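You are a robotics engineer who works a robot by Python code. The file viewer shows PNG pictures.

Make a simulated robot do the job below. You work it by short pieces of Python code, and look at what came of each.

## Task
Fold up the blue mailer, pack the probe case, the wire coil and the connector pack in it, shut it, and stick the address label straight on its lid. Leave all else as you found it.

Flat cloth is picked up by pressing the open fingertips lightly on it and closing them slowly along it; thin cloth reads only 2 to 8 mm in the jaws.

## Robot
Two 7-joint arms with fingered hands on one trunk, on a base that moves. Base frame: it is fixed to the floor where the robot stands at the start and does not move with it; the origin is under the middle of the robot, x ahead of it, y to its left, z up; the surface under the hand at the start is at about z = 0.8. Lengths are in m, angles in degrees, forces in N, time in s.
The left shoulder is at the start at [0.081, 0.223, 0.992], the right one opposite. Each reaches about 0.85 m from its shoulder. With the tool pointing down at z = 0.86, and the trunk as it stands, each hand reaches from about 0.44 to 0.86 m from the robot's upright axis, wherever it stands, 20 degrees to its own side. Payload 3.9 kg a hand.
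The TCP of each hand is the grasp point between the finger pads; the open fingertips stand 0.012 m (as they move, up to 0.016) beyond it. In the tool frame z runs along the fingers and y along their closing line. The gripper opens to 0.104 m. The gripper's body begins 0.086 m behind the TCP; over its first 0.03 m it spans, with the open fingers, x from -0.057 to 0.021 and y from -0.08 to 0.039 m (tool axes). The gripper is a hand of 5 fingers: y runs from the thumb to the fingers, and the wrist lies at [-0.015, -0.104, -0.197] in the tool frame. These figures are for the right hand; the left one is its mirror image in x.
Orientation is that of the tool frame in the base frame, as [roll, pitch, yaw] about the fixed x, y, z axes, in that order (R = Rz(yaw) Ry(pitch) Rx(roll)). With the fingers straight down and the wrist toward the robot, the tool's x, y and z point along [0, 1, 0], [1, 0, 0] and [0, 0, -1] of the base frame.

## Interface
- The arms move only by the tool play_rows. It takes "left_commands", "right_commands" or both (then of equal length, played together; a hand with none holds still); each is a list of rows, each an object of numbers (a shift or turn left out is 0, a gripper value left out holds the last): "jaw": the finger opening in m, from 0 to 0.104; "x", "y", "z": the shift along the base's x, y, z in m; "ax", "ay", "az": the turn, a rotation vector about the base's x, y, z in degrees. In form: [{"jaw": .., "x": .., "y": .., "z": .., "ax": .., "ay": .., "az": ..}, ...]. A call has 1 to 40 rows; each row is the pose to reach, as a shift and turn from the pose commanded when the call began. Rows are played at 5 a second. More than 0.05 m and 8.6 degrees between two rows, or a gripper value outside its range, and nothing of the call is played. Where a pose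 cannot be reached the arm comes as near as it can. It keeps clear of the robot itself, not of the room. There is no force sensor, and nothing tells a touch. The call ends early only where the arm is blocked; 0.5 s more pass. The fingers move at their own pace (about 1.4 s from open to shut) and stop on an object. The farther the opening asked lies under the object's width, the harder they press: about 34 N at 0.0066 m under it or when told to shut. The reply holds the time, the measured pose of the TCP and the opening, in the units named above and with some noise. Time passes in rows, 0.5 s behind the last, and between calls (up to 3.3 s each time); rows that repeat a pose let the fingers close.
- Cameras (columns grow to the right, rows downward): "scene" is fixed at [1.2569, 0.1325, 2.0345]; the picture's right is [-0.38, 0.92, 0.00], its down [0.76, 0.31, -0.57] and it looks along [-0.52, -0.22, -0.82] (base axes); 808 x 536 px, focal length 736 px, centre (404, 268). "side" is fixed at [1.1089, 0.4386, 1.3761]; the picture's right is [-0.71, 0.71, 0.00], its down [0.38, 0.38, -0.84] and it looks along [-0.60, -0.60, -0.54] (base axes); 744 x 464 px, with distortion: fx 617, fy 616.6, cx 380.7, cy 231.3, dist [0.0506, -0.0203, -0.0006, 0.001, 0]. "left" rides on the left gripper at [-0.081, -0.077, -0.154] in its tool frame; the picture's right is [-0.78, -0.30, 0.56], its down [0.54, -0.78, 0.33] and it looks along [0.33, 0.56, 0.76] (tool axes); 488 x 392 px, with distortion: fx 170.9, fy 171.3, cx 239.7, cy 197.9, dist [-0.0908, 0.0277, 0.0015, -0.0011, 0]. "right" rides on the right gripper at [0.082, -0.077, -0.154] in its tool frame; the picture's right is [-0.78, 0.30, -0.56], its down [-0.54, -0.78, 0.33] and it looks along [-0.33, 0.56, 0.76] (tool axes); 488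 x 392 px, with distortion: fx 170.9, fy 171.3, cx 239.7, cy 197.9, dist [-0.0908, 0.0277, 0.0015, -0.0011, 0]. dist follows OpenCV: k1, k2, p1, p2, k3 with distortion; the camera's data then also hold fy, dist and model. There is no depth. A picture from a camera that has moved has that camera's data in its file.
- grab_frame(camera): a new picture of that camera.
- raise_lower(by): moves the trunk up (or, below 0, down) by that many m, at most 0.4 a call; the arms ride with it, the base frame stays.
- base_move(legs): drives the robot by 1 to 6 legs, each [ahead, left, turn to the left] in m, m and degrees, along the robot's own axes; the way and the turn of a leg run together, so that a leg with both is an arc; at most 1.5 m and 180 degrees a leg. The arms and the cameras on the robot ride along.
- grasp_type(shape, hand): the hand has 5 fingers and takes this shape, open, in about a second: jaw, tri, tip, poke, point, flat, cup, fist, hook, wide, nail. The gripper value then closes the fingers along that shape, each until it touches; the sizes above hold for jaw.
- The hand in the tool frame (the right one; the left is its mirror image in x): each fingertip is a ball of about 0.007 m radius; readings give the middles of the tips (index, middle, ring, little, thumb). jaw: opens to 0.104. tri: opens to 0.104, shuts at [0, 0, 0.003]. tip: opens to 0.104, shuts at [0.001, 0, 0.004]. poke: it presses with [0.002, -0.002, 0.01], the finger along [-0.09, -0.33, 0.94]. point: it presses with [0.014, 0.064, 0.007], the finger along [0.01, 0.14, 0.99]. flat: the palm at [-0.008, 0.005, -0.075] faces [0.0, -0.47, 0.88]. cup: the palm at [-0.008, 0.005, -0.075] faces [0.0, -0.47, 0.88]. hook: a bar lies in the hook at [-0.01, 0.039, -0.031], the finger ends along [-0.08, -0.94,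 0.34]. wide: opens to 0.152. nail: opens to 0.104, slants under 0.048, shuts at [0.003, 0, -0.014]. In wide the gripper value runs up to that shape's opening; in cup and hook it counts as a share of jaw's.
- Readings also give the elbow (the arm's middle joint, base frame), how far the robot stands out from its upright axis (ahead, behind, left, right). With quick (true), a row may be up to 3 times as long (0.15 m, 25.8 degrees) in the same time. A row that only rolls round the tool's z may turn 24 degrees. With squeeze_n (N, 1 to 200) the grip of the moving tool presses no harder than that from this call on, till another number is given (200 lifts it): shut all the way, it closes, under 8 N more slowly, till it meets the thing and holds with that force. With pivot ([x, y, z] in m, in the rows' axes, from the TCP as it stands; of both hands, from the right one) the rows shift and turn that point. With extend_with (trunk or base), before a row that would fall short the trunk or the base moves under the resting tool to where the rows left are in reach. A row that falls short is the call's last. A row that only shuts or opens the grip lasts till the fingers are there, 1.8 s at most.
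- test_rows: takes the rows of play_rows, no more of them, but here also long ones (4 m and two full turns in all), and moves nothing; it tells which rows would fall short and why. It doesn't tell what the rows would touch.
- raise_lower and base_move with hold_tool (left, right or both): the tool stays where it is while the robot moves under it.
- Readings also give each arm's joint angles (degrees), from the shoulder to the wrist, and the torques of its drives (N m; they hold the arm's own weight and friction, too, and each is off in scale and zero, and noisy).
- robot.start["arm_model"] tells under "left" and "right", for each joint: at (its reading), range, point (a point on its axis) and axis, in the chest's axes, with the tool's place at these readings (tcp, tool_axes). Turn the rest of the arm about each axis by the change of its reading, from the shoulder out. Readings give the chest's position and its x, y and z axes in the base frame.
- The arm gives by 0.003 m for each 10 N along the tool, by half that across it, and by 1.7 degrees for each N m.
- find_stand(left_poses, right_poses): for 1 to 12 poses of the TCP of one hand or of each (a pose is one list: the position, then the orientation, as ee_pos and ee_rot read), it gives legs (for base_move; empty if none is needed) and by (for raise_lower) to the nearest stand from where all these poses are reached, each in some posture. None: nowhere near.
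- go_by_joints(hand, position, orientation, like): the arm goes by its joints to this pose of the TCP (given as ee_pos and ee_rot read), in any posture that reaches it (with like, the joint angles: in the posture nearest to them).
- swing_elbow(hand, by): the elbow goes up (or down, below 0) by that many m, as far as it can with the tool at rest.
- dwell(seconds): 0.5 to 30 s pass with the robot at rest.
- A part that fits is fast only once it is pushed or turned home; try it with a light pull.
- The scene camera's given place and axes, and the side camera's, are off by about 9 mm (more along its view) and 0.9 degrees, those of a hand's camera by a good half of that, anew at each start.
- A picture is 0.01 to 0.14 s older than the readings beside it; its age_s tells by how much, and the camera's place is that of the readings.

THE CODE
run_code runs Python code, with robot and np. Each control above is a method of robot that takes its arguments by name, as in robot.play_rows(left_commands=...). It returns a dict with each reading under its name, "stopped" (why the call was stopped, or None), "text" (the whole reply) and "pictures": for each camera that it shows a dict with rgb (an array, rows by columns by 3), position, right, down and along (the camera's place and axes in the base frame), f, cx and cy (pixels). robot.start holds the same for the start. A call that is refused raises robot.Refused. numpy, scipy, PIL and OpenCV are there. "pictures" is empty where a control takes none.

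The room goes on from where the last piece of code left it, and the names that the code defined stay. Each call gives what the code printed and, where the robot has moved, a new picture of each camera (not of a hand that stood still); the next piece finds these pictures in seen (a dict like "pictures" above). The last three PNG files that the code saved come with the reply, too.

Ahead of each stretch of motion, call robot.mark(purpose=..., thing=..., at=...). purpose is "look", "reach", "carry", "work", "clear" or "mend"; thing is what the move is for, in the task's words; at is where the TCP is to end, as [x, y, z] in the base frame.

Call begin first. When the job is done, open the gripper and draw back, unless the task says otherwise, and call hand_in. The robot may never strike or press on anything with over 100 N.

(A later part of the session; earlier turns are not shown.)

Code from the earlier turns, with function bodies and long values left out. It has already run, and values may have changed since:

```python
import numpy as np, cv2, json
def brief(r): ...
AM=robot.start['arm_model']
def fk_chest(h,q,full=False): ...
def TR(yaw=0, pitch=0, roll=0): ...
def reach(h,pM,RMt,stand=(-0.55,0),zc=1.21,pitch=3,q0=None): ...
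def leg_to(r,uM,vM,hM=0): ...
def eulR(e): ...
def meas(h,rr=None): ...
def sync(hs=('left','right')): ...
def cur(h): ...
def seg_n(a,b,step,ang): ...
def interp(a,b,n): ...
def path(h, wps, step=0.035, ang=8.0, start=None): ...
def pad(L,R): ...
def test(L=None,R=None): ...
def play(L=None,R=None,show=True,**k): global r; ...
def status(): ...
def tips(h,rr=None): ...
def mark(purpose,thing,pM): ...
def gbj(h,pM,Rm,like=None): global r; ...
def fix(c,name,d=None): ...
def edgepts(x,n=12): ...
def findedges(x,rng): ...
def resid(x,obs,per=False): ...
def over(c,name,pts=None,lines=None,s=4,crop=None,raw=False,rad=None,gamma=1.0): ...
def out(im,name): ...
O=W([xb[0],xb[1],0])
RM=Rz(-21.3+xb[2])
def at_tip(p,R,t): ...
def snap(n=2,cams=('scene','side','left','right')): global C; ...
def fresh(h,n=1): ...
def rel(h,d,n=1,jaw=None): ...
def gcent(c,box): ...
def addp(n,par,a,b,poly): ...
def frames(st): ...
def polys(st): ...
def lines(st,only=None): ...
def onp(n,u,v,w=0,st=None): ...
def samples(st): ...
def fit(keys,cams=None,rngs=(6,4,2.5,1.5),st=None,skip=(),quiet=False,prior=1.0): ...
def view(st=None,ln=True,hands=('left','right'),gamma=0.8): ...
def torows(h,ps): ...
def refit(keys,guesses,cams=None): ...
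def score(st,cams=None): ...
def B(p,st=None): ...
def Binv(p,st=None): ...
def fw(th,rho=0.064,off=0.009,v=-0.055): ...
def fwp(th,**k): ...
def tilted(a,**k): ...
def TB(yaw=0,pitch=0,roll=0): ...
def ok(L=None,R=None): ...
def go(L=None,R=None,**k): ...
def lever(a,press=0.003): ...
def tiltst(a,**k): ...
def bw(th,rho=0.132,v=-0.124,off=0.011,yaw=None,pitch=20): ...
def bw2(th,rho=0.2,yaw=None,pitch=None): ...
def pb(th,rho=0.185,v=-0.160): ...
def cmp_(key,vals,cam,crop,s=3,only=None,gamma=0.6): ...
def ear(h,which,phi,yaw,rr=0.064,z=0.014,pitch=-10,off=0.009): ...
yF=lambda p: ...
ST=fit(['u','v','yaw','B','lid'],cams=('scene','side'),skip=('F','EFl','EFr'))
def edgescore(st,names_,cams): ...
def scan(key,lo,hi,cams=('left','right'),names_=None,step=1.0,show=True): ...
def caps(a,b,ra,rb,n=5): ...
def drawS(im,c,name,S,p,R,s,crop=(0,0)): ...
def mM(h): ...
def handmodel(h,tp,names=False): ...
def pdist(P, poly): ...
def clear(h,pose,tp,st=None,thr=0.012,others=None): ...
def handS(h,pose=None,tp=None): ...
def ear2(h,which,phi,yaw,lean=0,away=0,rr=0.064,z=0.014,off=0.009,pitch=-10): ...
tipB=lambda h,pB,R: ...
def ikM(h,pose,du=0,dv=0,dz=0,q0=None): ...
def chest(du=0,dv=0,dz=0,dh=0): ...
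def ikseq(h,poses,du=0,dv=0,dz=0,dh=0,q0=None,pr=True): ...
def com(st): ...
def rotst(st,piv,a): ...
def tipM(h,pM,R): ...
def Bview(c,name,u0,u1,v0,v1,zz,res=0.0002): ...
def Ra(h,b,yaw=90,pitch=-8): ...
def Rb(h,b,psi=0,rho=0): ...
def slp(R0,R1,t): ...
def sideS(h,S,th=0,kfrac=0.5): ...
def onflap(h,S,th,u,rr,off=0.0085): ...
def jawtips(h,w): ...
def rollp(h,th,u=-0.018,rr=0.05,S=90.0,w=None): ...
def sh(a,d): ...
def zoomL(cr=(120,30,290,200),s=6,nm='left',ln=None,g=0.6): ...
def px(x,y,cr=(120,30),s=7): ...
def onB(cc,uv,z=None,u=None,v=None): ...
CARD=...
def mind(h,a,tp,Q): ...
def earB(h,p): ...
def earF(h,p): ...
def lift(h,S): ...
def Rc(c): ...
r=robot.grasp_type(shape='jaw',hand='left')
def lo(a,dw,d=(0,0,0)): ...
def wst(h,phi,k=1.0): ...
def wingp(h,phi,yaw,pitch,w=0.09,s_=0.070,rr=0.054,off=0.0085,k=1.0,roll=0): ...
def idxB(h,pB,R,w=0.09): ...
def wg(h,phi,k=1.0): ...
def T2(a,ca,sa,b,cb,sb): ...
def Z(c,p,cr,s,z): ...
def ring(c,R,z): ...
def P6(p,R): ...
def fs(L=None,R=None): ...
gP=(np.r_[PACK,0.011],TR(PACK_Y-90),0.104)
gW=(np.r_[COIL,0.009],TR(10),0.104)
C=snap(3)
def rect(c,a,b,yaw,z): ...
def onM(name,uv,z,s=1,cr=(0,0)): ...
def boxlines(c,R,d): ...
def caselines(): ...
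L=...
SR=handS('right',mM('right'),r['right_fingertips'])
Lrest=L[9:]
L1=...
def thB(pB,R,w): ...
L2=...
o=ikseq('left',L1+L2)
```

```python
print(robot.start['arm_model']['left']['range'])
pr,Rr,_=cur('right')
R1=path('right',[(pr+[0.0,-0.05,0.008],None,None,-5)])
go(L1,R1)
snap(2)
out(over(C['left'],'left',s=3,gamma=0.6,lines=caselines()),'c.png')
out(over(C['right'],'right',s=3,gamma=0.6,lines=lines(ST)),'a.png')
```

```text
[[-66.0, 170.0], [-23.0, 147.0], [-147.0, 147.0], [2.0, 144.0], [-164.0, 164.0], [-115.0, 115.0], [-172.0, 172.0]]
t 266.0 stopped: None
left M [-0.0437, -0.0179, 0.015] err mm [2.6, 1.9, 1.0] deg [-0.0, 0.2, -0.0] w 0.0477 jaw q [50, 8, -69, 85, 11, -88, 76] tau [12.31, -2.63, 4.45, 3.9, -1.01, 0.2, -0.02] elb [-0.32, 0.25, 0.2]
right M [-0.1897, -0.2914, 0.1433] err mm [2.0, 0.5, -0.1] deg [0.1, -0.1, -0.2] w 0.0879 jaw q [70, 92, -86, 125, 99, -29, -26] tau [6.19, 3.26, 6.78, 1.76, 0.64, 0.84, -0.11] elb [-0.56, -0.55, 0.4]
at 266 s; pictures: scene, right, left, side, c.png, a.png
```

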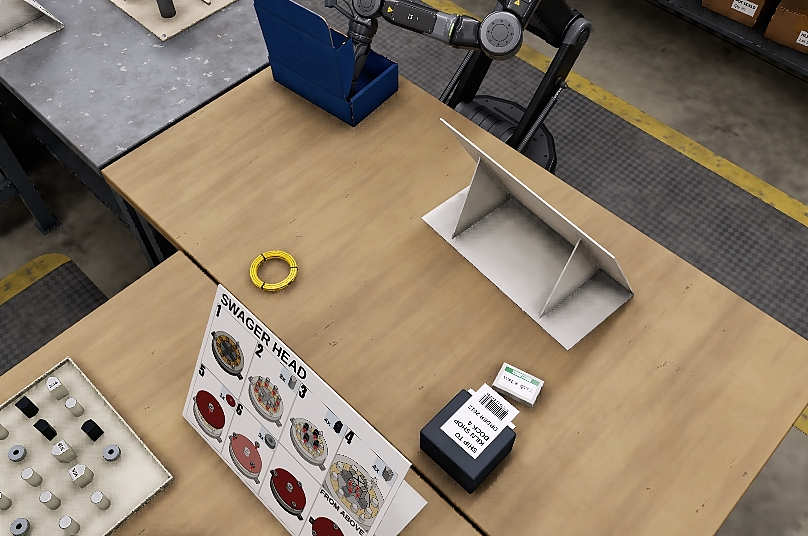

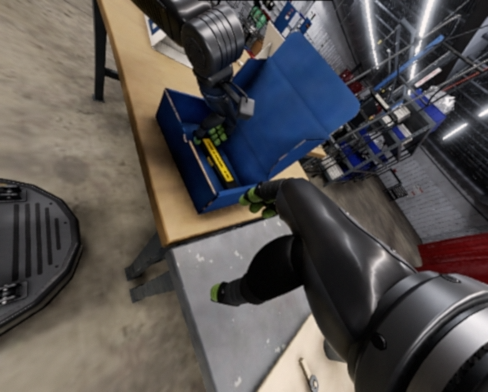

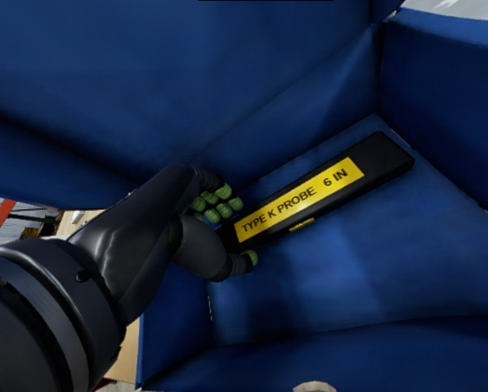

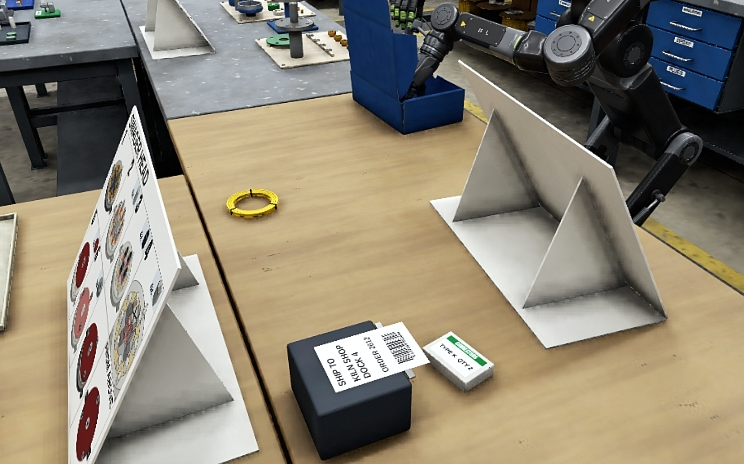

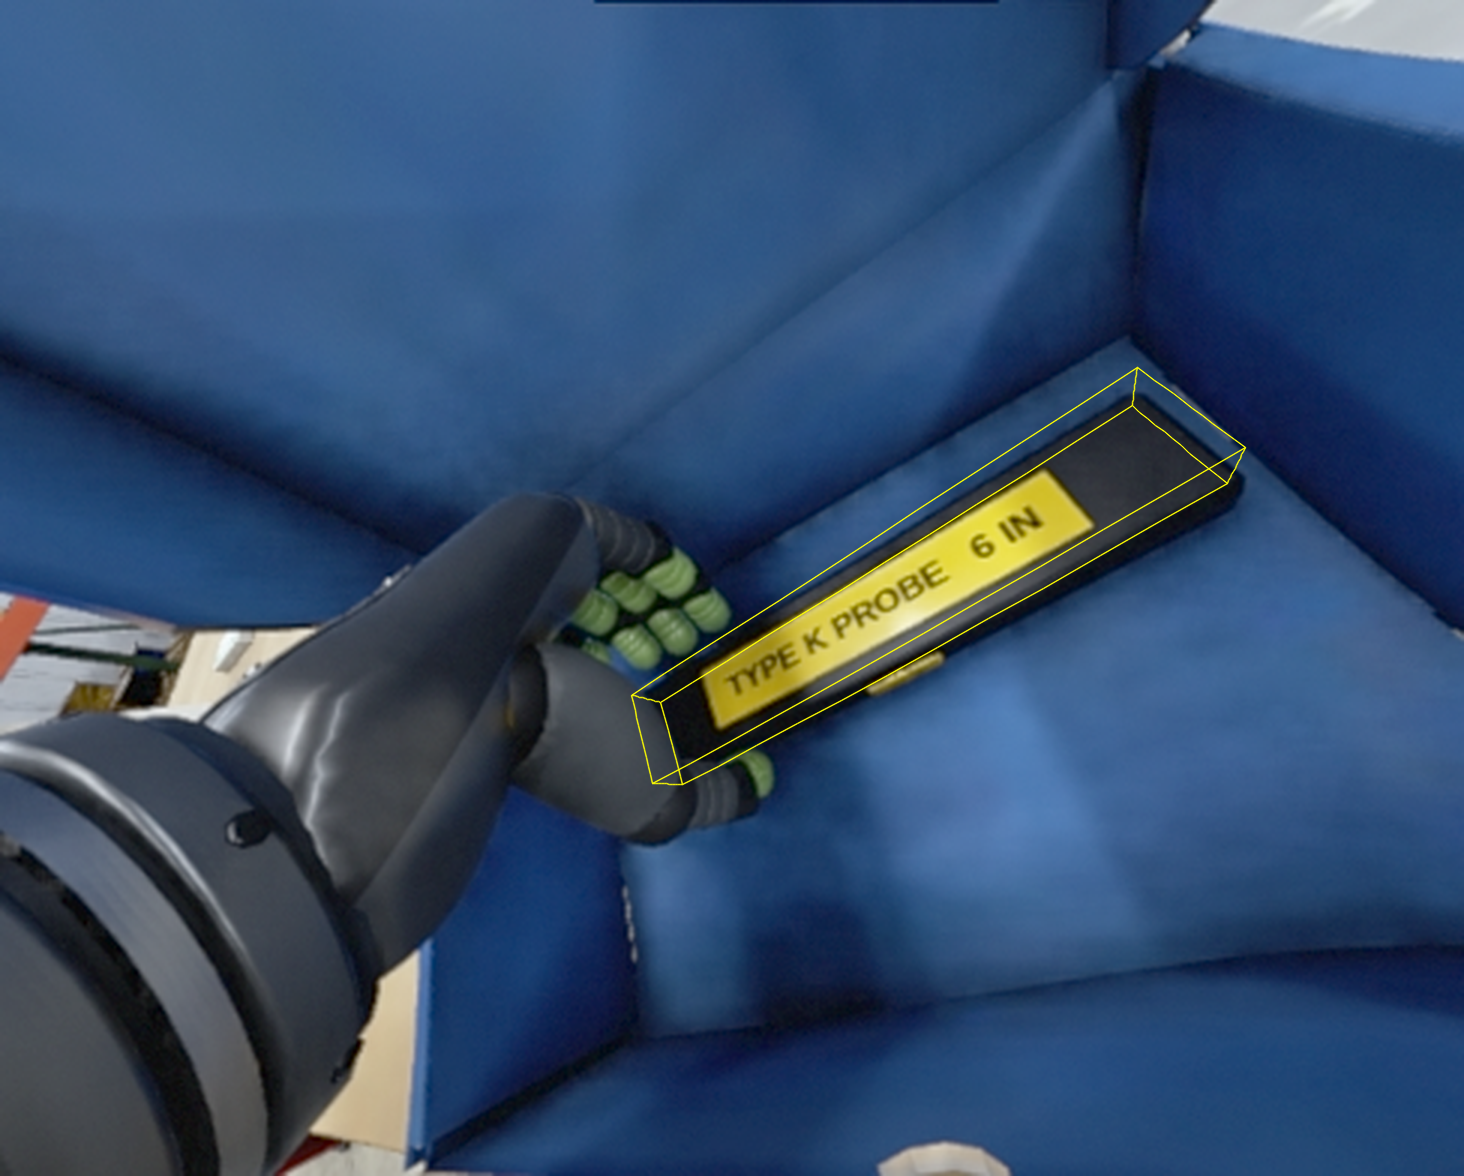

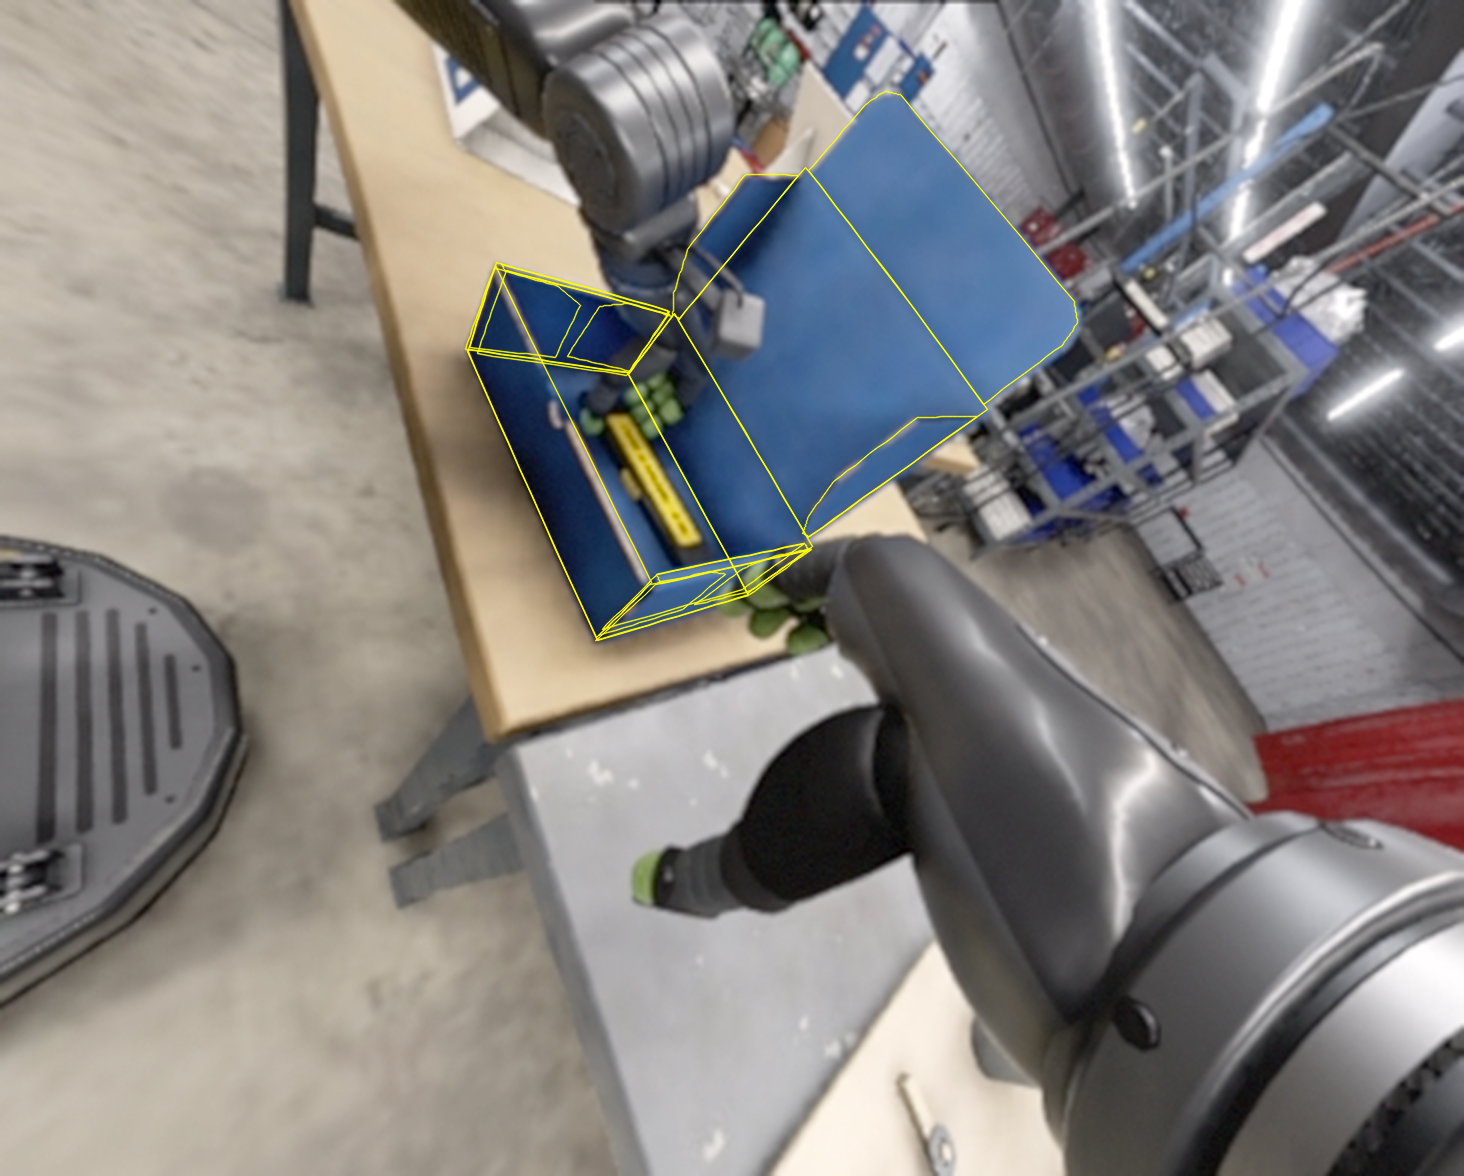

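```python
for nm,uv,z in (('far right',(1133,396),0.018),('near right',(1244,478),0.018),('lab far right',(1046,470),0.018),('lab near right',(1093,524),0.018),('lab far left',(701,673),0.018),('lab near left',(720,730),0.018),('corner back right',(1131,337),0.0),('back edge',(800,522),0),('front left corner',(637,1040),0),('front edge',(1300,953),0),('right edge',(1440,612),0)):
    print(nm,np.round(Binv(onM('left',uv,z,3)),4))
print(np.round([Binv(t) for t in tips('left')],4))
```

```text
far right [ 0.046  -0.1063  0.0175]
near right [ 0.0104 -0.1105  0.0175]
lab far right [ 0.0382 -0.0767  0.0175]
lab near right [ 0.0168 -0.0779  0.0175]
lab far left [0.0307 0.0531 0.0175]
lab near left [0.0078 0.0508 0.0175]
corner back right [ 0.0769 -0.1261 -0.0005]
back edge [ 0.0803  0.0018 -0.0005]
front left corner [-0.0808  0.1253 -0.0005]
front edge [-0.0825 -0.0645 -0.0005]
right edge [-0.0288 -0.124  -0.0005]
[[ 0.0549  0.0438  0.0099]
 [ 0.0523  0.0609  0.0095]
 [ 0.051   0.0781  0.0145]
 [ 0.0513  0.0927  0.0275]
 [-0.0092  0.0448  0.012 ]]
at 266 s; pictures: none, as the robot has not moved
```

```python
print({k:r[k] for k in r if k not in('pictures','text') and not k.startswith(('left','right'))})
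print(gP,gW); print(chest()); print(np.round(AM['left']['point'],3)); print(CARD.shape, CARD[:,:3].min(0),CARD[:,:3].max(0)); print(O,RM)
```

```text
{'stopped': None, 'time': 266.0, 'trunk travel left (down, up)': [-0.324, 0.067], 'robot x, y, heading': [-0.4299, -0.3172, -21.7], 'stands out': [0.605, 0.332, 0.317, 0.619], 'chest position': [-0.4147, -0.326, 1.2145], 'chest axes': [[0.9282, -0.3684, -0.0525], [0.369, 0.9294, 0.002], [0.0481, -0.0212, 0.9986]]}
(array([0.2564, 0.768 , 0.011 ]), array([[ 0.9636,  0.2672,  0.    ],
       [ 0.2672, -0.9636,  0.    ],
       [ 0.    ,  0.    , -1.    ]]), 0.104) (array([0.4025, 0.2516, 0.009 ]), array([[-0.1736,  0.9848,  0.    ],
       [ 0.9848,  0.1736,  0.    ],
       [ 0.    ,  0.    , -1.    ]]), 0.104)
(array([-0.5692,  0.0005,  0.4115]), array([[ 0.9986,  0.0049,  0.0525],
       [-0.0047,  1.    , -0.0022],
       [-0.0525,  0.002 ,  0.9986]]))
[[0.037 0.153 0.   ]
 [0.037 0.222 0.   ]
 [0.093 0.303 0.005]
 [0.23  0.486 0.032]
 [0.245 0.429 0.111]
 [0.249 0.284 0.257]
 [0.292 0.284 0.223]]
(1575, 4) [-0.097   0.3782  0.    ] [0.0894 0.81   0.2628]
[ 0.1152 -0.5339  0.803 ] [[ 0.9312  0.3645  0.    ]
 [-0.3645  0.9312  0.    ]
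 [ 0.      0.      1.    ]]
at 266 s; pictures: none, as the robot has not moved
```

```python
def armcaps(h,q,du=0,dv=0,dz=0,dh=0):
    c,Cc=chest(du,dv,dz,dh); p,R,pts,_=fk_chest(h,q,True); P=pts@Cc.T+c
    return np.array(list(caps(P[1],P[3],0.055,0.055,8))+list(caps(P[3],P[5],0.05,0.045,8))+list(caps(P[5],P[6],0.045,0.042,2)))
def dS(S,Q): return (np.linalg.norm(S[:,None,:3]-Q[None,:,:3],axis=2)-Q[:,3]-S[:,3:4]).min()
L2=path('left',[thB([-0.012,0.04,0.014],TB(3,8),0.048)+(-1,),thB([-0.011,0.025,0.014],TB(1,16),0.046)+(-1,),thB([-0.009,0.003,0.0125],TB(0,24),0.036)+(-1,),thB([0.0,-0.014,0.011],TB(0,26),0.026)+(-1,),thB([0.016,-0.016,0.011],TB(0,27),0.022)+(-1,),thB([0.030,-0.016,0.011],TB(0,27),0.022)+(-1,),thB([0.031,-0.016,0.011],TB(0,27),0.022)+(-1,)])
LT=np.array([-0.235,0.445,0.125])
L3=path('left',[thB([0.012,-0.008,0.035],TB(-2,22),0.024)+(-1,),(B([-0.005,0.005,0.085]),TB(-6,14),0.03,-1),(B([-0.04,0.03,0.12]),TB(-12,7),0.04,-1),([-0.17,0.12,0.13],TR(-22),0.07,0.048),(LT,TR(-50),0.104,0.048)],start=L2[-1])
SR=handS('right',mM('right'),r['right_fingertips'])
o=ikseq('left',L2+L3)
for a,q in zip(L2+L3,o):
    t=jawtips('left',a[2]); print(np.round(Binv(a[0]),3),round(a[2],3),np.round(q[:7]).astype(int),clear('left',a,t,others={'R':SR}),'%.3f'%mind('left',a,t,CARD))
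print(ok(L2+L3,None))
DU,DV=0.297,0.497
sft=np.array([DU,DV,0])
La=path('left',[([0.19,0.91,0.11],TR(-62),0.104,0.048),([0.24,0.80,0.075],TR(-74.5),0.104,0.048),([0.246,0.768,0.05],TR(-74.5),0.104),([0.246,0.768,0.012],TR(-74.5),0.104)],start=(LT+sft,TR(-50),0.104))
o2=ikseq('left',La,DU,DV,q0=o[-1,:7])
for a,q in zip(La,o2): print(np.round(a[0],3),np.round(q).astype(int),'hand %.3f arm %.3f'%(mind('left',a,jawtips('left',0.104),CARD),dS(armcaps('left',q[:7],DU,DV),CARD)))
pr,Rr,_=cur('right')
Ra_=path('right',[([0.33,0.24,0.08],TR(14),0.104,0.048),([0.4025,0.2516,0.045],TR(10),0.104),([0.4025,0.2516,0.009],TR(10),0.104)],start=(pr+sft,Rr,0.09))
o3=ikseq('right',Ra_,DU,DV)
for a,q in zip(Ra_,o3): print(np.round(a[0],3),np.round(q).astype(int),'hand %.3f arm %.3f'%(mind('right',a,jawtips('right',0.104),CARD),dS(armcaps('right',q[:7],DU,DV),CARD)))
```

```text
left max err 0 mm 0.0 deg qmin [43, 0, -83, 76, -19, -96, -66] qmax [55, 103, -58, 135, 129, -33, 90]
[0.019 0.042 0.021] 0.048 [ 49   9 -73  88   2 -86  79] ['base:tT 7'] 0.346
[0.018 0.026 0.025] 0.046 [ 49   7 -77  89  -6 -85  83] ['base:tT 7'] 0.364
[0.014 0.003 0.026] 0.036 [ 48   4 -82  86 -16 -85  88] ['base:tT 6'] 0.388
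[ 0.018 -0.014  0.023] 0.026 [ 48   1 -83  82 -18 -84  89] ['base:tT 4', 'F:wrist 11'] 0.405
[ 0.032 -0.016  0.022] 0.022 [ 49   1 -83  79 -19 -82  90] ['base:tT 4'] 0.405
[ 0.046 -0.016  0.022] 0.022 [ 50   0 -82  76 -18 -80  90] ['base:tT 4', 'B:m1 9'] 0.404
[ 0.047 -0.016  0.022] 0.022 [ 50   0 -82  76 -18 -79  90] ['base:tT 4', 'B:m1 8'] 0.404
[ 0.03  -0.009  0.045] 0.024 [ 51   4 -80  85 -11 -83  84] [] 0.397
[ 0.012 -0.002  0.065] 0.027 [ 52   6 -78  92  -5 -87  79] [] 0.392
[-0.005  0.005  0.085] 0.03 [ 53   8 -75  98   1 -90  76] [] 0.389
[-0.023  0.017  0.103] 0.035 [ 54  10 -73 104   7 -93  72] [] 0.381
[-0.04  0.03  0.12] 0.04 [ 55  12 -71 109  13 -96  69] [] 0.375
[-0.052  0.072  0.122] 0.048 [ 54  21 -69 117  18 -94  65] [] 0.340
[-0.065  0.114  0.125] 0.055 [ 53  29 -67 124  24 -92  62] [] 0.307
[-0.077  0.156  0.127] 0.062 [ 52  38 -64 129  30 -87  57] [] 0.275
[-0.089  0.197  0.13 ] 0.07 [ 50  48 -61 133  37 -81  52] [] 0.244
[-0.094  0.245  0.129] 0.075 [ 48  60 -59 135  43 -70  45] [] 0.207
[-0.098  0.292  0.128] 0.08 [ 46  72 -58 135  51 -58  35] [] 0.173
[-0.103  0.339  0.127] 0.085 [ 45  83 -59 133  62 -46  22] [] 0.144
[-0.107  0.386  0.127] 0.089 [ 43  92 -60 129  77 -37   2] [] 0.121
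[-0.112  0.433  0.126] 0.094 [ 44  98 -64 123  98 -33 -23] [] 0.108
[-0.116  0.48   0.125] 0.099 [ 48 101 -69 116 116 -36 -48] [] 0.109
[-0.121  0.527  0.124] 0.104 [ 52 103 -73 108 129 -43 -66] [] 0.119
True
left max err 0 mm 0.0 deg qmin [54, 51, -73, 73, 108, -62, -68] qmax [64, 94, -68, 101, 124, -48, -64]
[0.105 0.931 0.12 ] [ 54  94 -70 101 124 -48 -64   0   0] hand 0.102 arm 0.150
[0.147 0.921 0.115] [ 57  84 -69  93 120 -55 -64   0   0] hand 0.116 arm 0.144
[0.19 0.91 0.11] [ 61  75 -68  84 117 -61 -66   0   0] hand 0.118 arm 0.149
[0.207 0.873 0.098] [ 62  70 -69  83 114 -61 -65   0   0] hand 0.090 arm 0.130
[0.223 0.837 0.087] [ 63  64 -70  81 112 -62 -65   0   0] hand 0.069 arm 0.113
[0.24  0.8   0.075] [ 64  57 -71  78 110 -62 -66   0   0] hand 0.060 arm 0.089
[0.243 0.784 0.062] [ 63  55 -72  78 109 -60 -65   0   0] hand 0.059 arm 0.077
[0.246 0.768 0.05 ] [ 63  53 -73  77 108 -59 -64   0   0] hand 0.062 arm 0.064
[0.246 0.768 0.031] [ 61  52 -73  75 108 -57 -66   0   0] hand 0.072 arm 0.062
[0.246 0.768 0.012] [ 59  51 -73  73 108 -56 -68   0   0] hand 0.081 arm 0.061
right max err 0 mm 0.0 deg qmin [70, 31, -85, 55, 59, -47, -5] qmax [73, 83, -84, 120, 83, -31, 31]
[0.15  0.212 0.131] [ 70  83 -85 120  83 -31  -5   0   0] hand 0.153 arm 0.197
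[0.195 0.219 0.118] [ 71  75 -85 113  72 -35   9   0   0] hand 0.128 arm 0.191
[0.24  0.226 0.105] [ 71  66 -84 106  65 -40  20   0   0] hand 0.124 arm 0.194
[0.285 0.233 0.093] [ 72  58 -84  96  61 -44  27   0   0] hand 0.144 arm 0.194
[0.33 0.24 0.08] [ 73  49 -84  85  59 -47  31   0   0] hand 0.183 arm 0.200
[0.354 0.244 0.068] [ 73  44 -84  78  60 -46  29   0   0] hand 0.206 arm 0.202
[0.378 0.248 0.057] [ 73  39 -84  69  61 -44  27   0   0] hand 0.231 arm 0.200
[0.402 0.252 0.045] [ 73  34 -84  60  63 -42  24   0   0] hand 0.252 arm 0.192
[0.402 0.252 0.027] [ 71  33 -84  57  63 -40  23   0   0] hand 0.254 arm 0.189
[0.402 0.252 0.009] [ 70  31 -84  55  63 -38  22   0   0] hand 0.257 arm 0.185
at 266 s; pictures: scene, side
```

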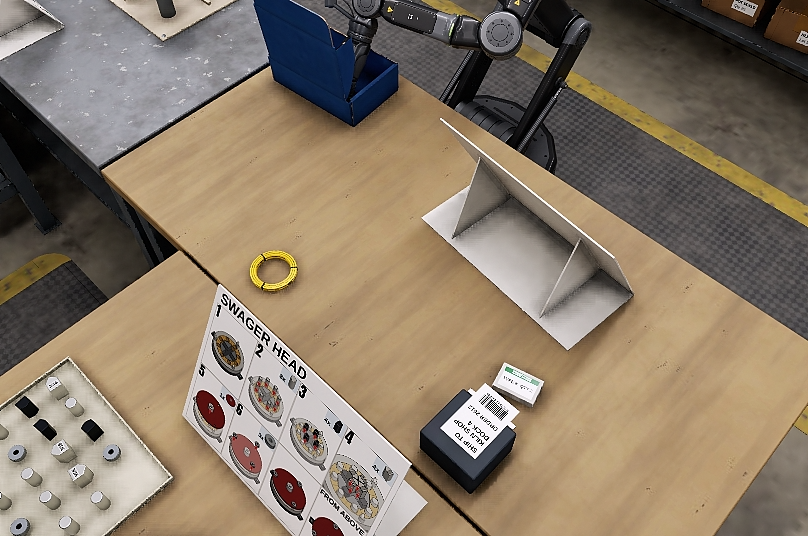

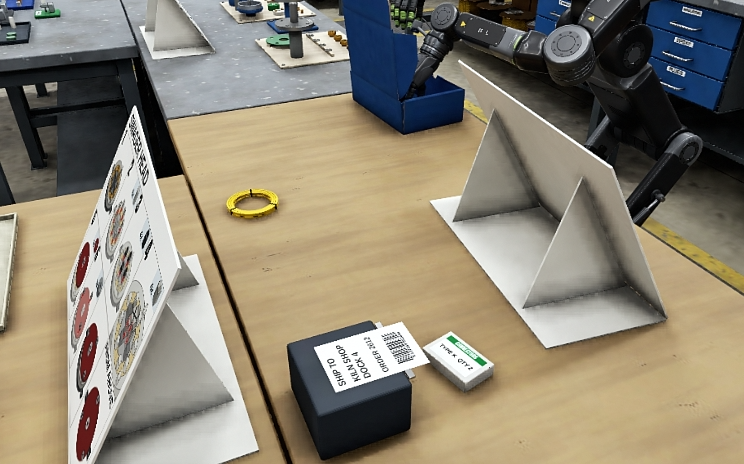

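```python
mark('work','probe case',L2[-1][0])
go(L2,None)
snap(2)
out(over(C['left'],'left',s=3,gamma=0.6),'c.png')
out(over(C['right'],'right',s=3,gamma=0.6,lines=lines(ST)),'a.png')
```

```text
t 267.8 stopped: None
left M [-0.0112, -0.0772, 0.0255] err mm [2.2, 1.5, 3.0] deg [-0.1, -0.1, 0.5] w 0.0185 jaw q [52, 1, -85, 76, -15, -81, 92] tau [7.6, -2.4, 2.23, 2.34, 0.6, -0.27, -0.29] elb [-0.31, 0.21, 0.2]
right M [-0.1899, -0.2913, 0.1431] err mm [1.8, 0.6, -0.3] deg [0.1, 0.0, -0.2] w 0.0879 jaw q [70, 92, -86, 125, 99, -29, -26] tau [6.4, 2.98, 6.57, 1.95, 0.56, 0.95, -0.19] elb [-0.56, -0.55, 0.41]
at 268 s; pictures: scene, left, side, c.png, a.png
```

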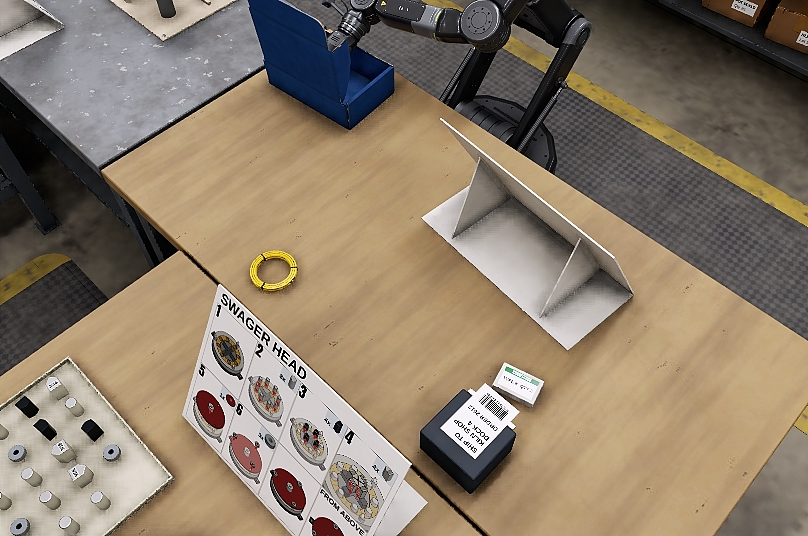

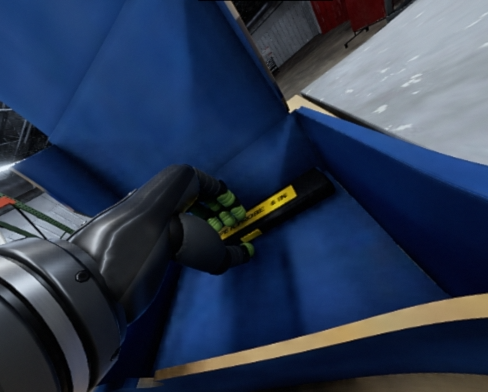

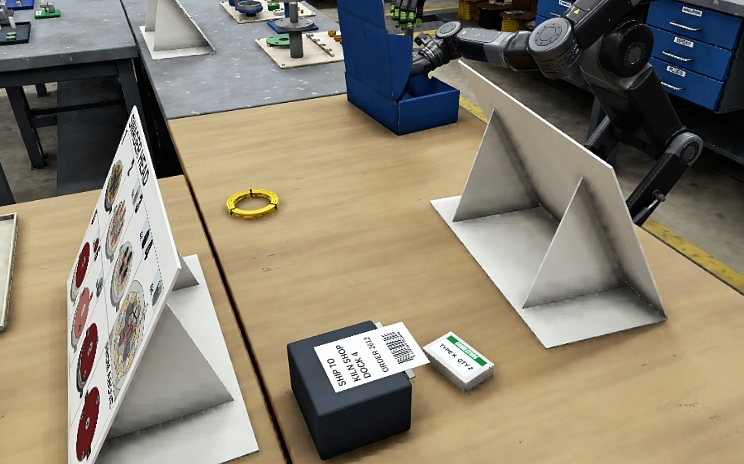

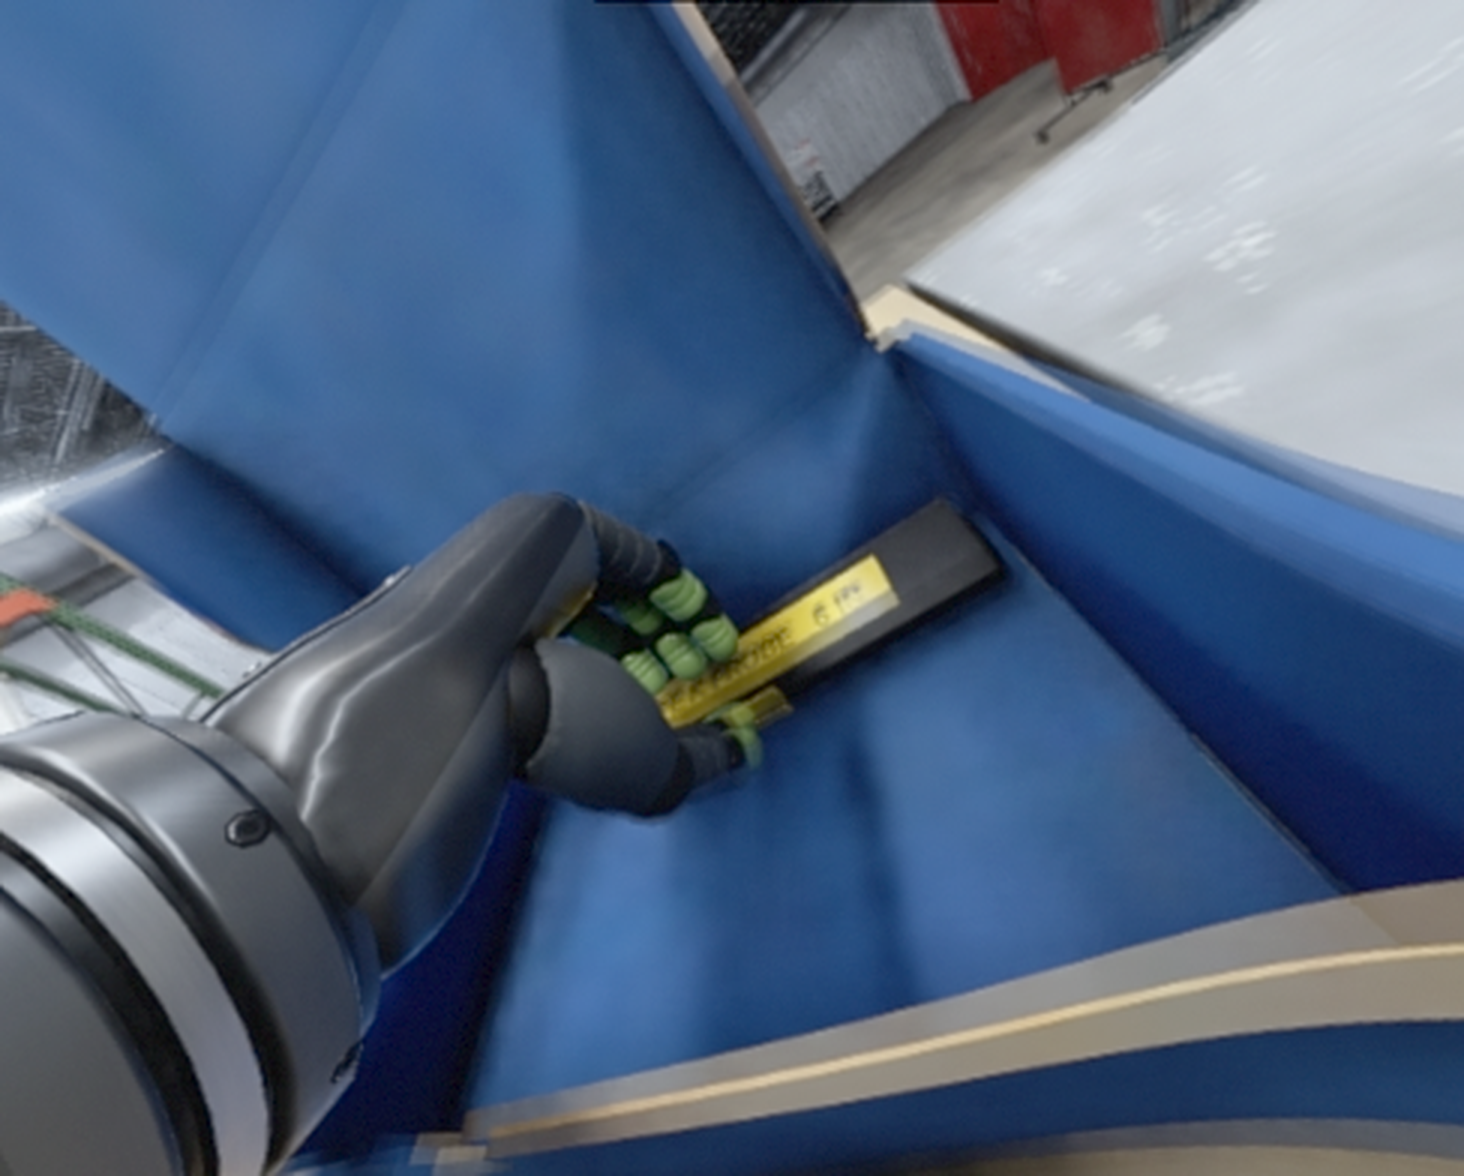

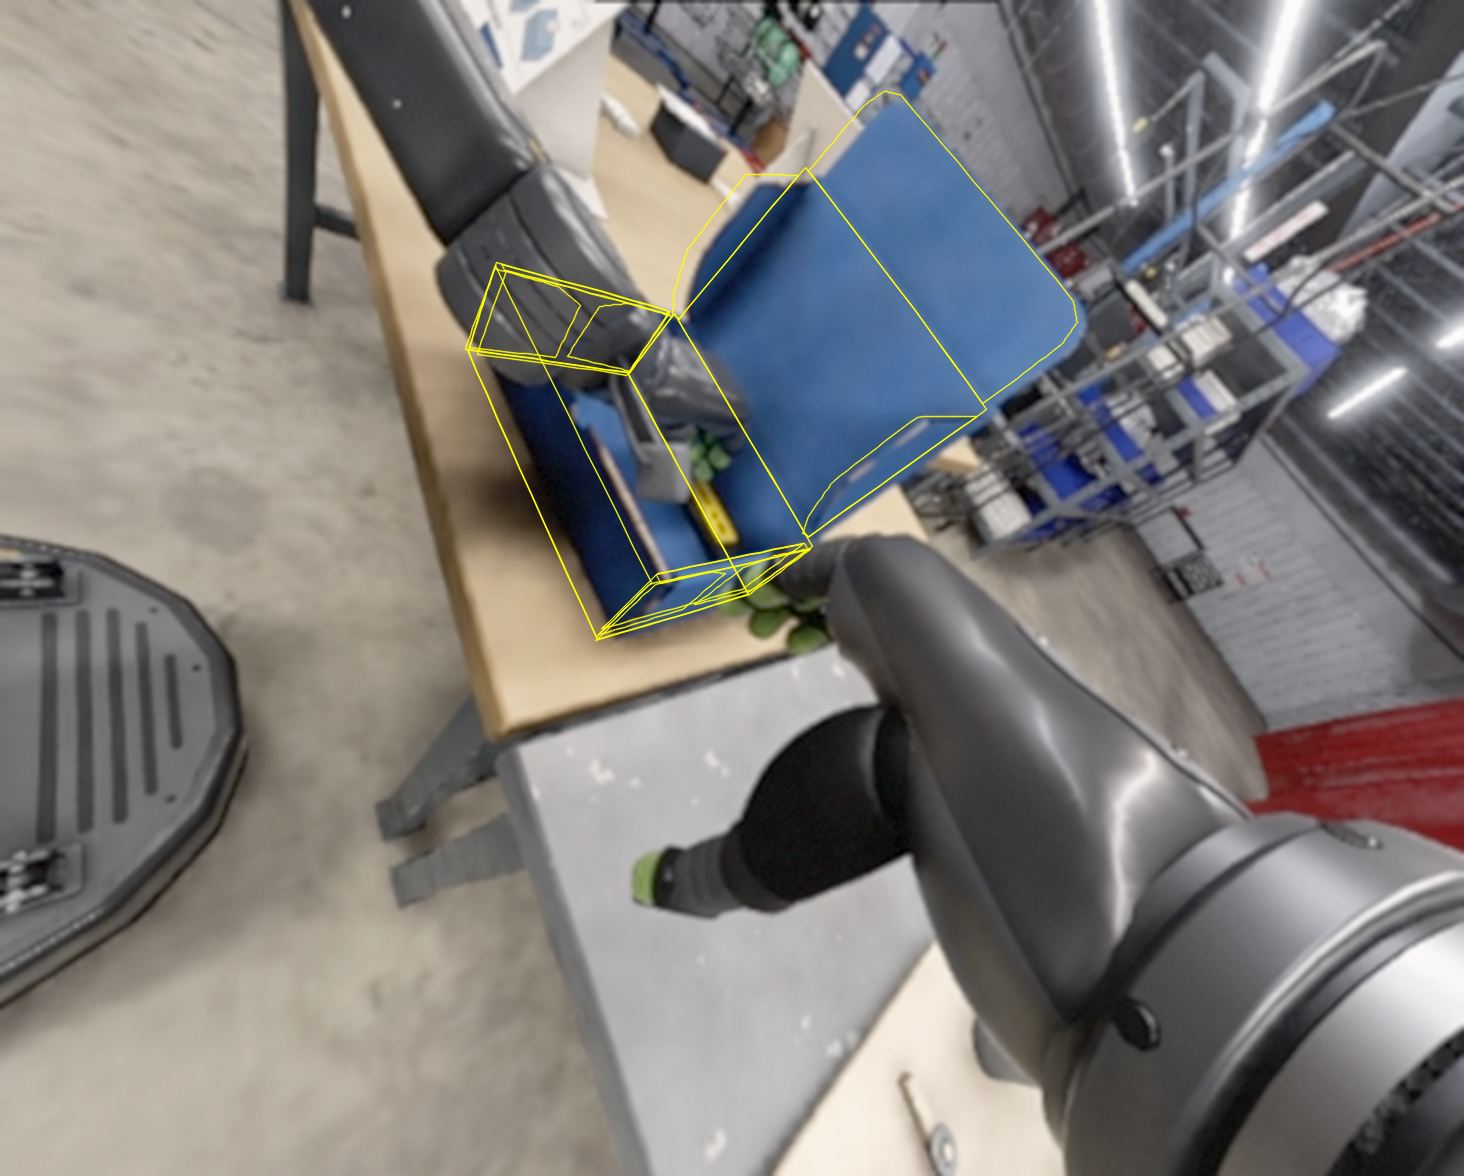

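```python
snap(2)
ST0=dict(ST)
ST.update(refit(['u','v','yaw'],[{'u':ST['u']+d} for d in (0,0.006,0.012,0.018)],('scene','side')))
for nm,uv,z in (): pass
out(over(C['left'],'left',s=3,gamma=0.6,lines=lines(ST)),'c.png')
out(over(C['right'],'right',s=3,gamma=0.6,lines=lines(ST)),'a.png')
out(over(C['side'],'side',s=5,gamma=0.8,crop=(330,0,620,180),lines=lines(ST)),'b.png')
print(np.round([Binv(t) for t in tips('left')],4))
```

```text
{'u': -0.0469, 'v': -0.0671, 'yaw': 5.93} [('scene', 184, 0.3), ('side', 216, 0.18)]
[[ 0.0487 -0.0196  0.03  ]
 [ 0.0503 -0.0035  0.0297]
 [ 0.0496  0.014   0.032 ]
 [ 0.0448  0.0283  0.0443]
 [ 0.0307 -0.0143  0.0236]]
at 268 s; pictures: c.png, a.png, b.png
```

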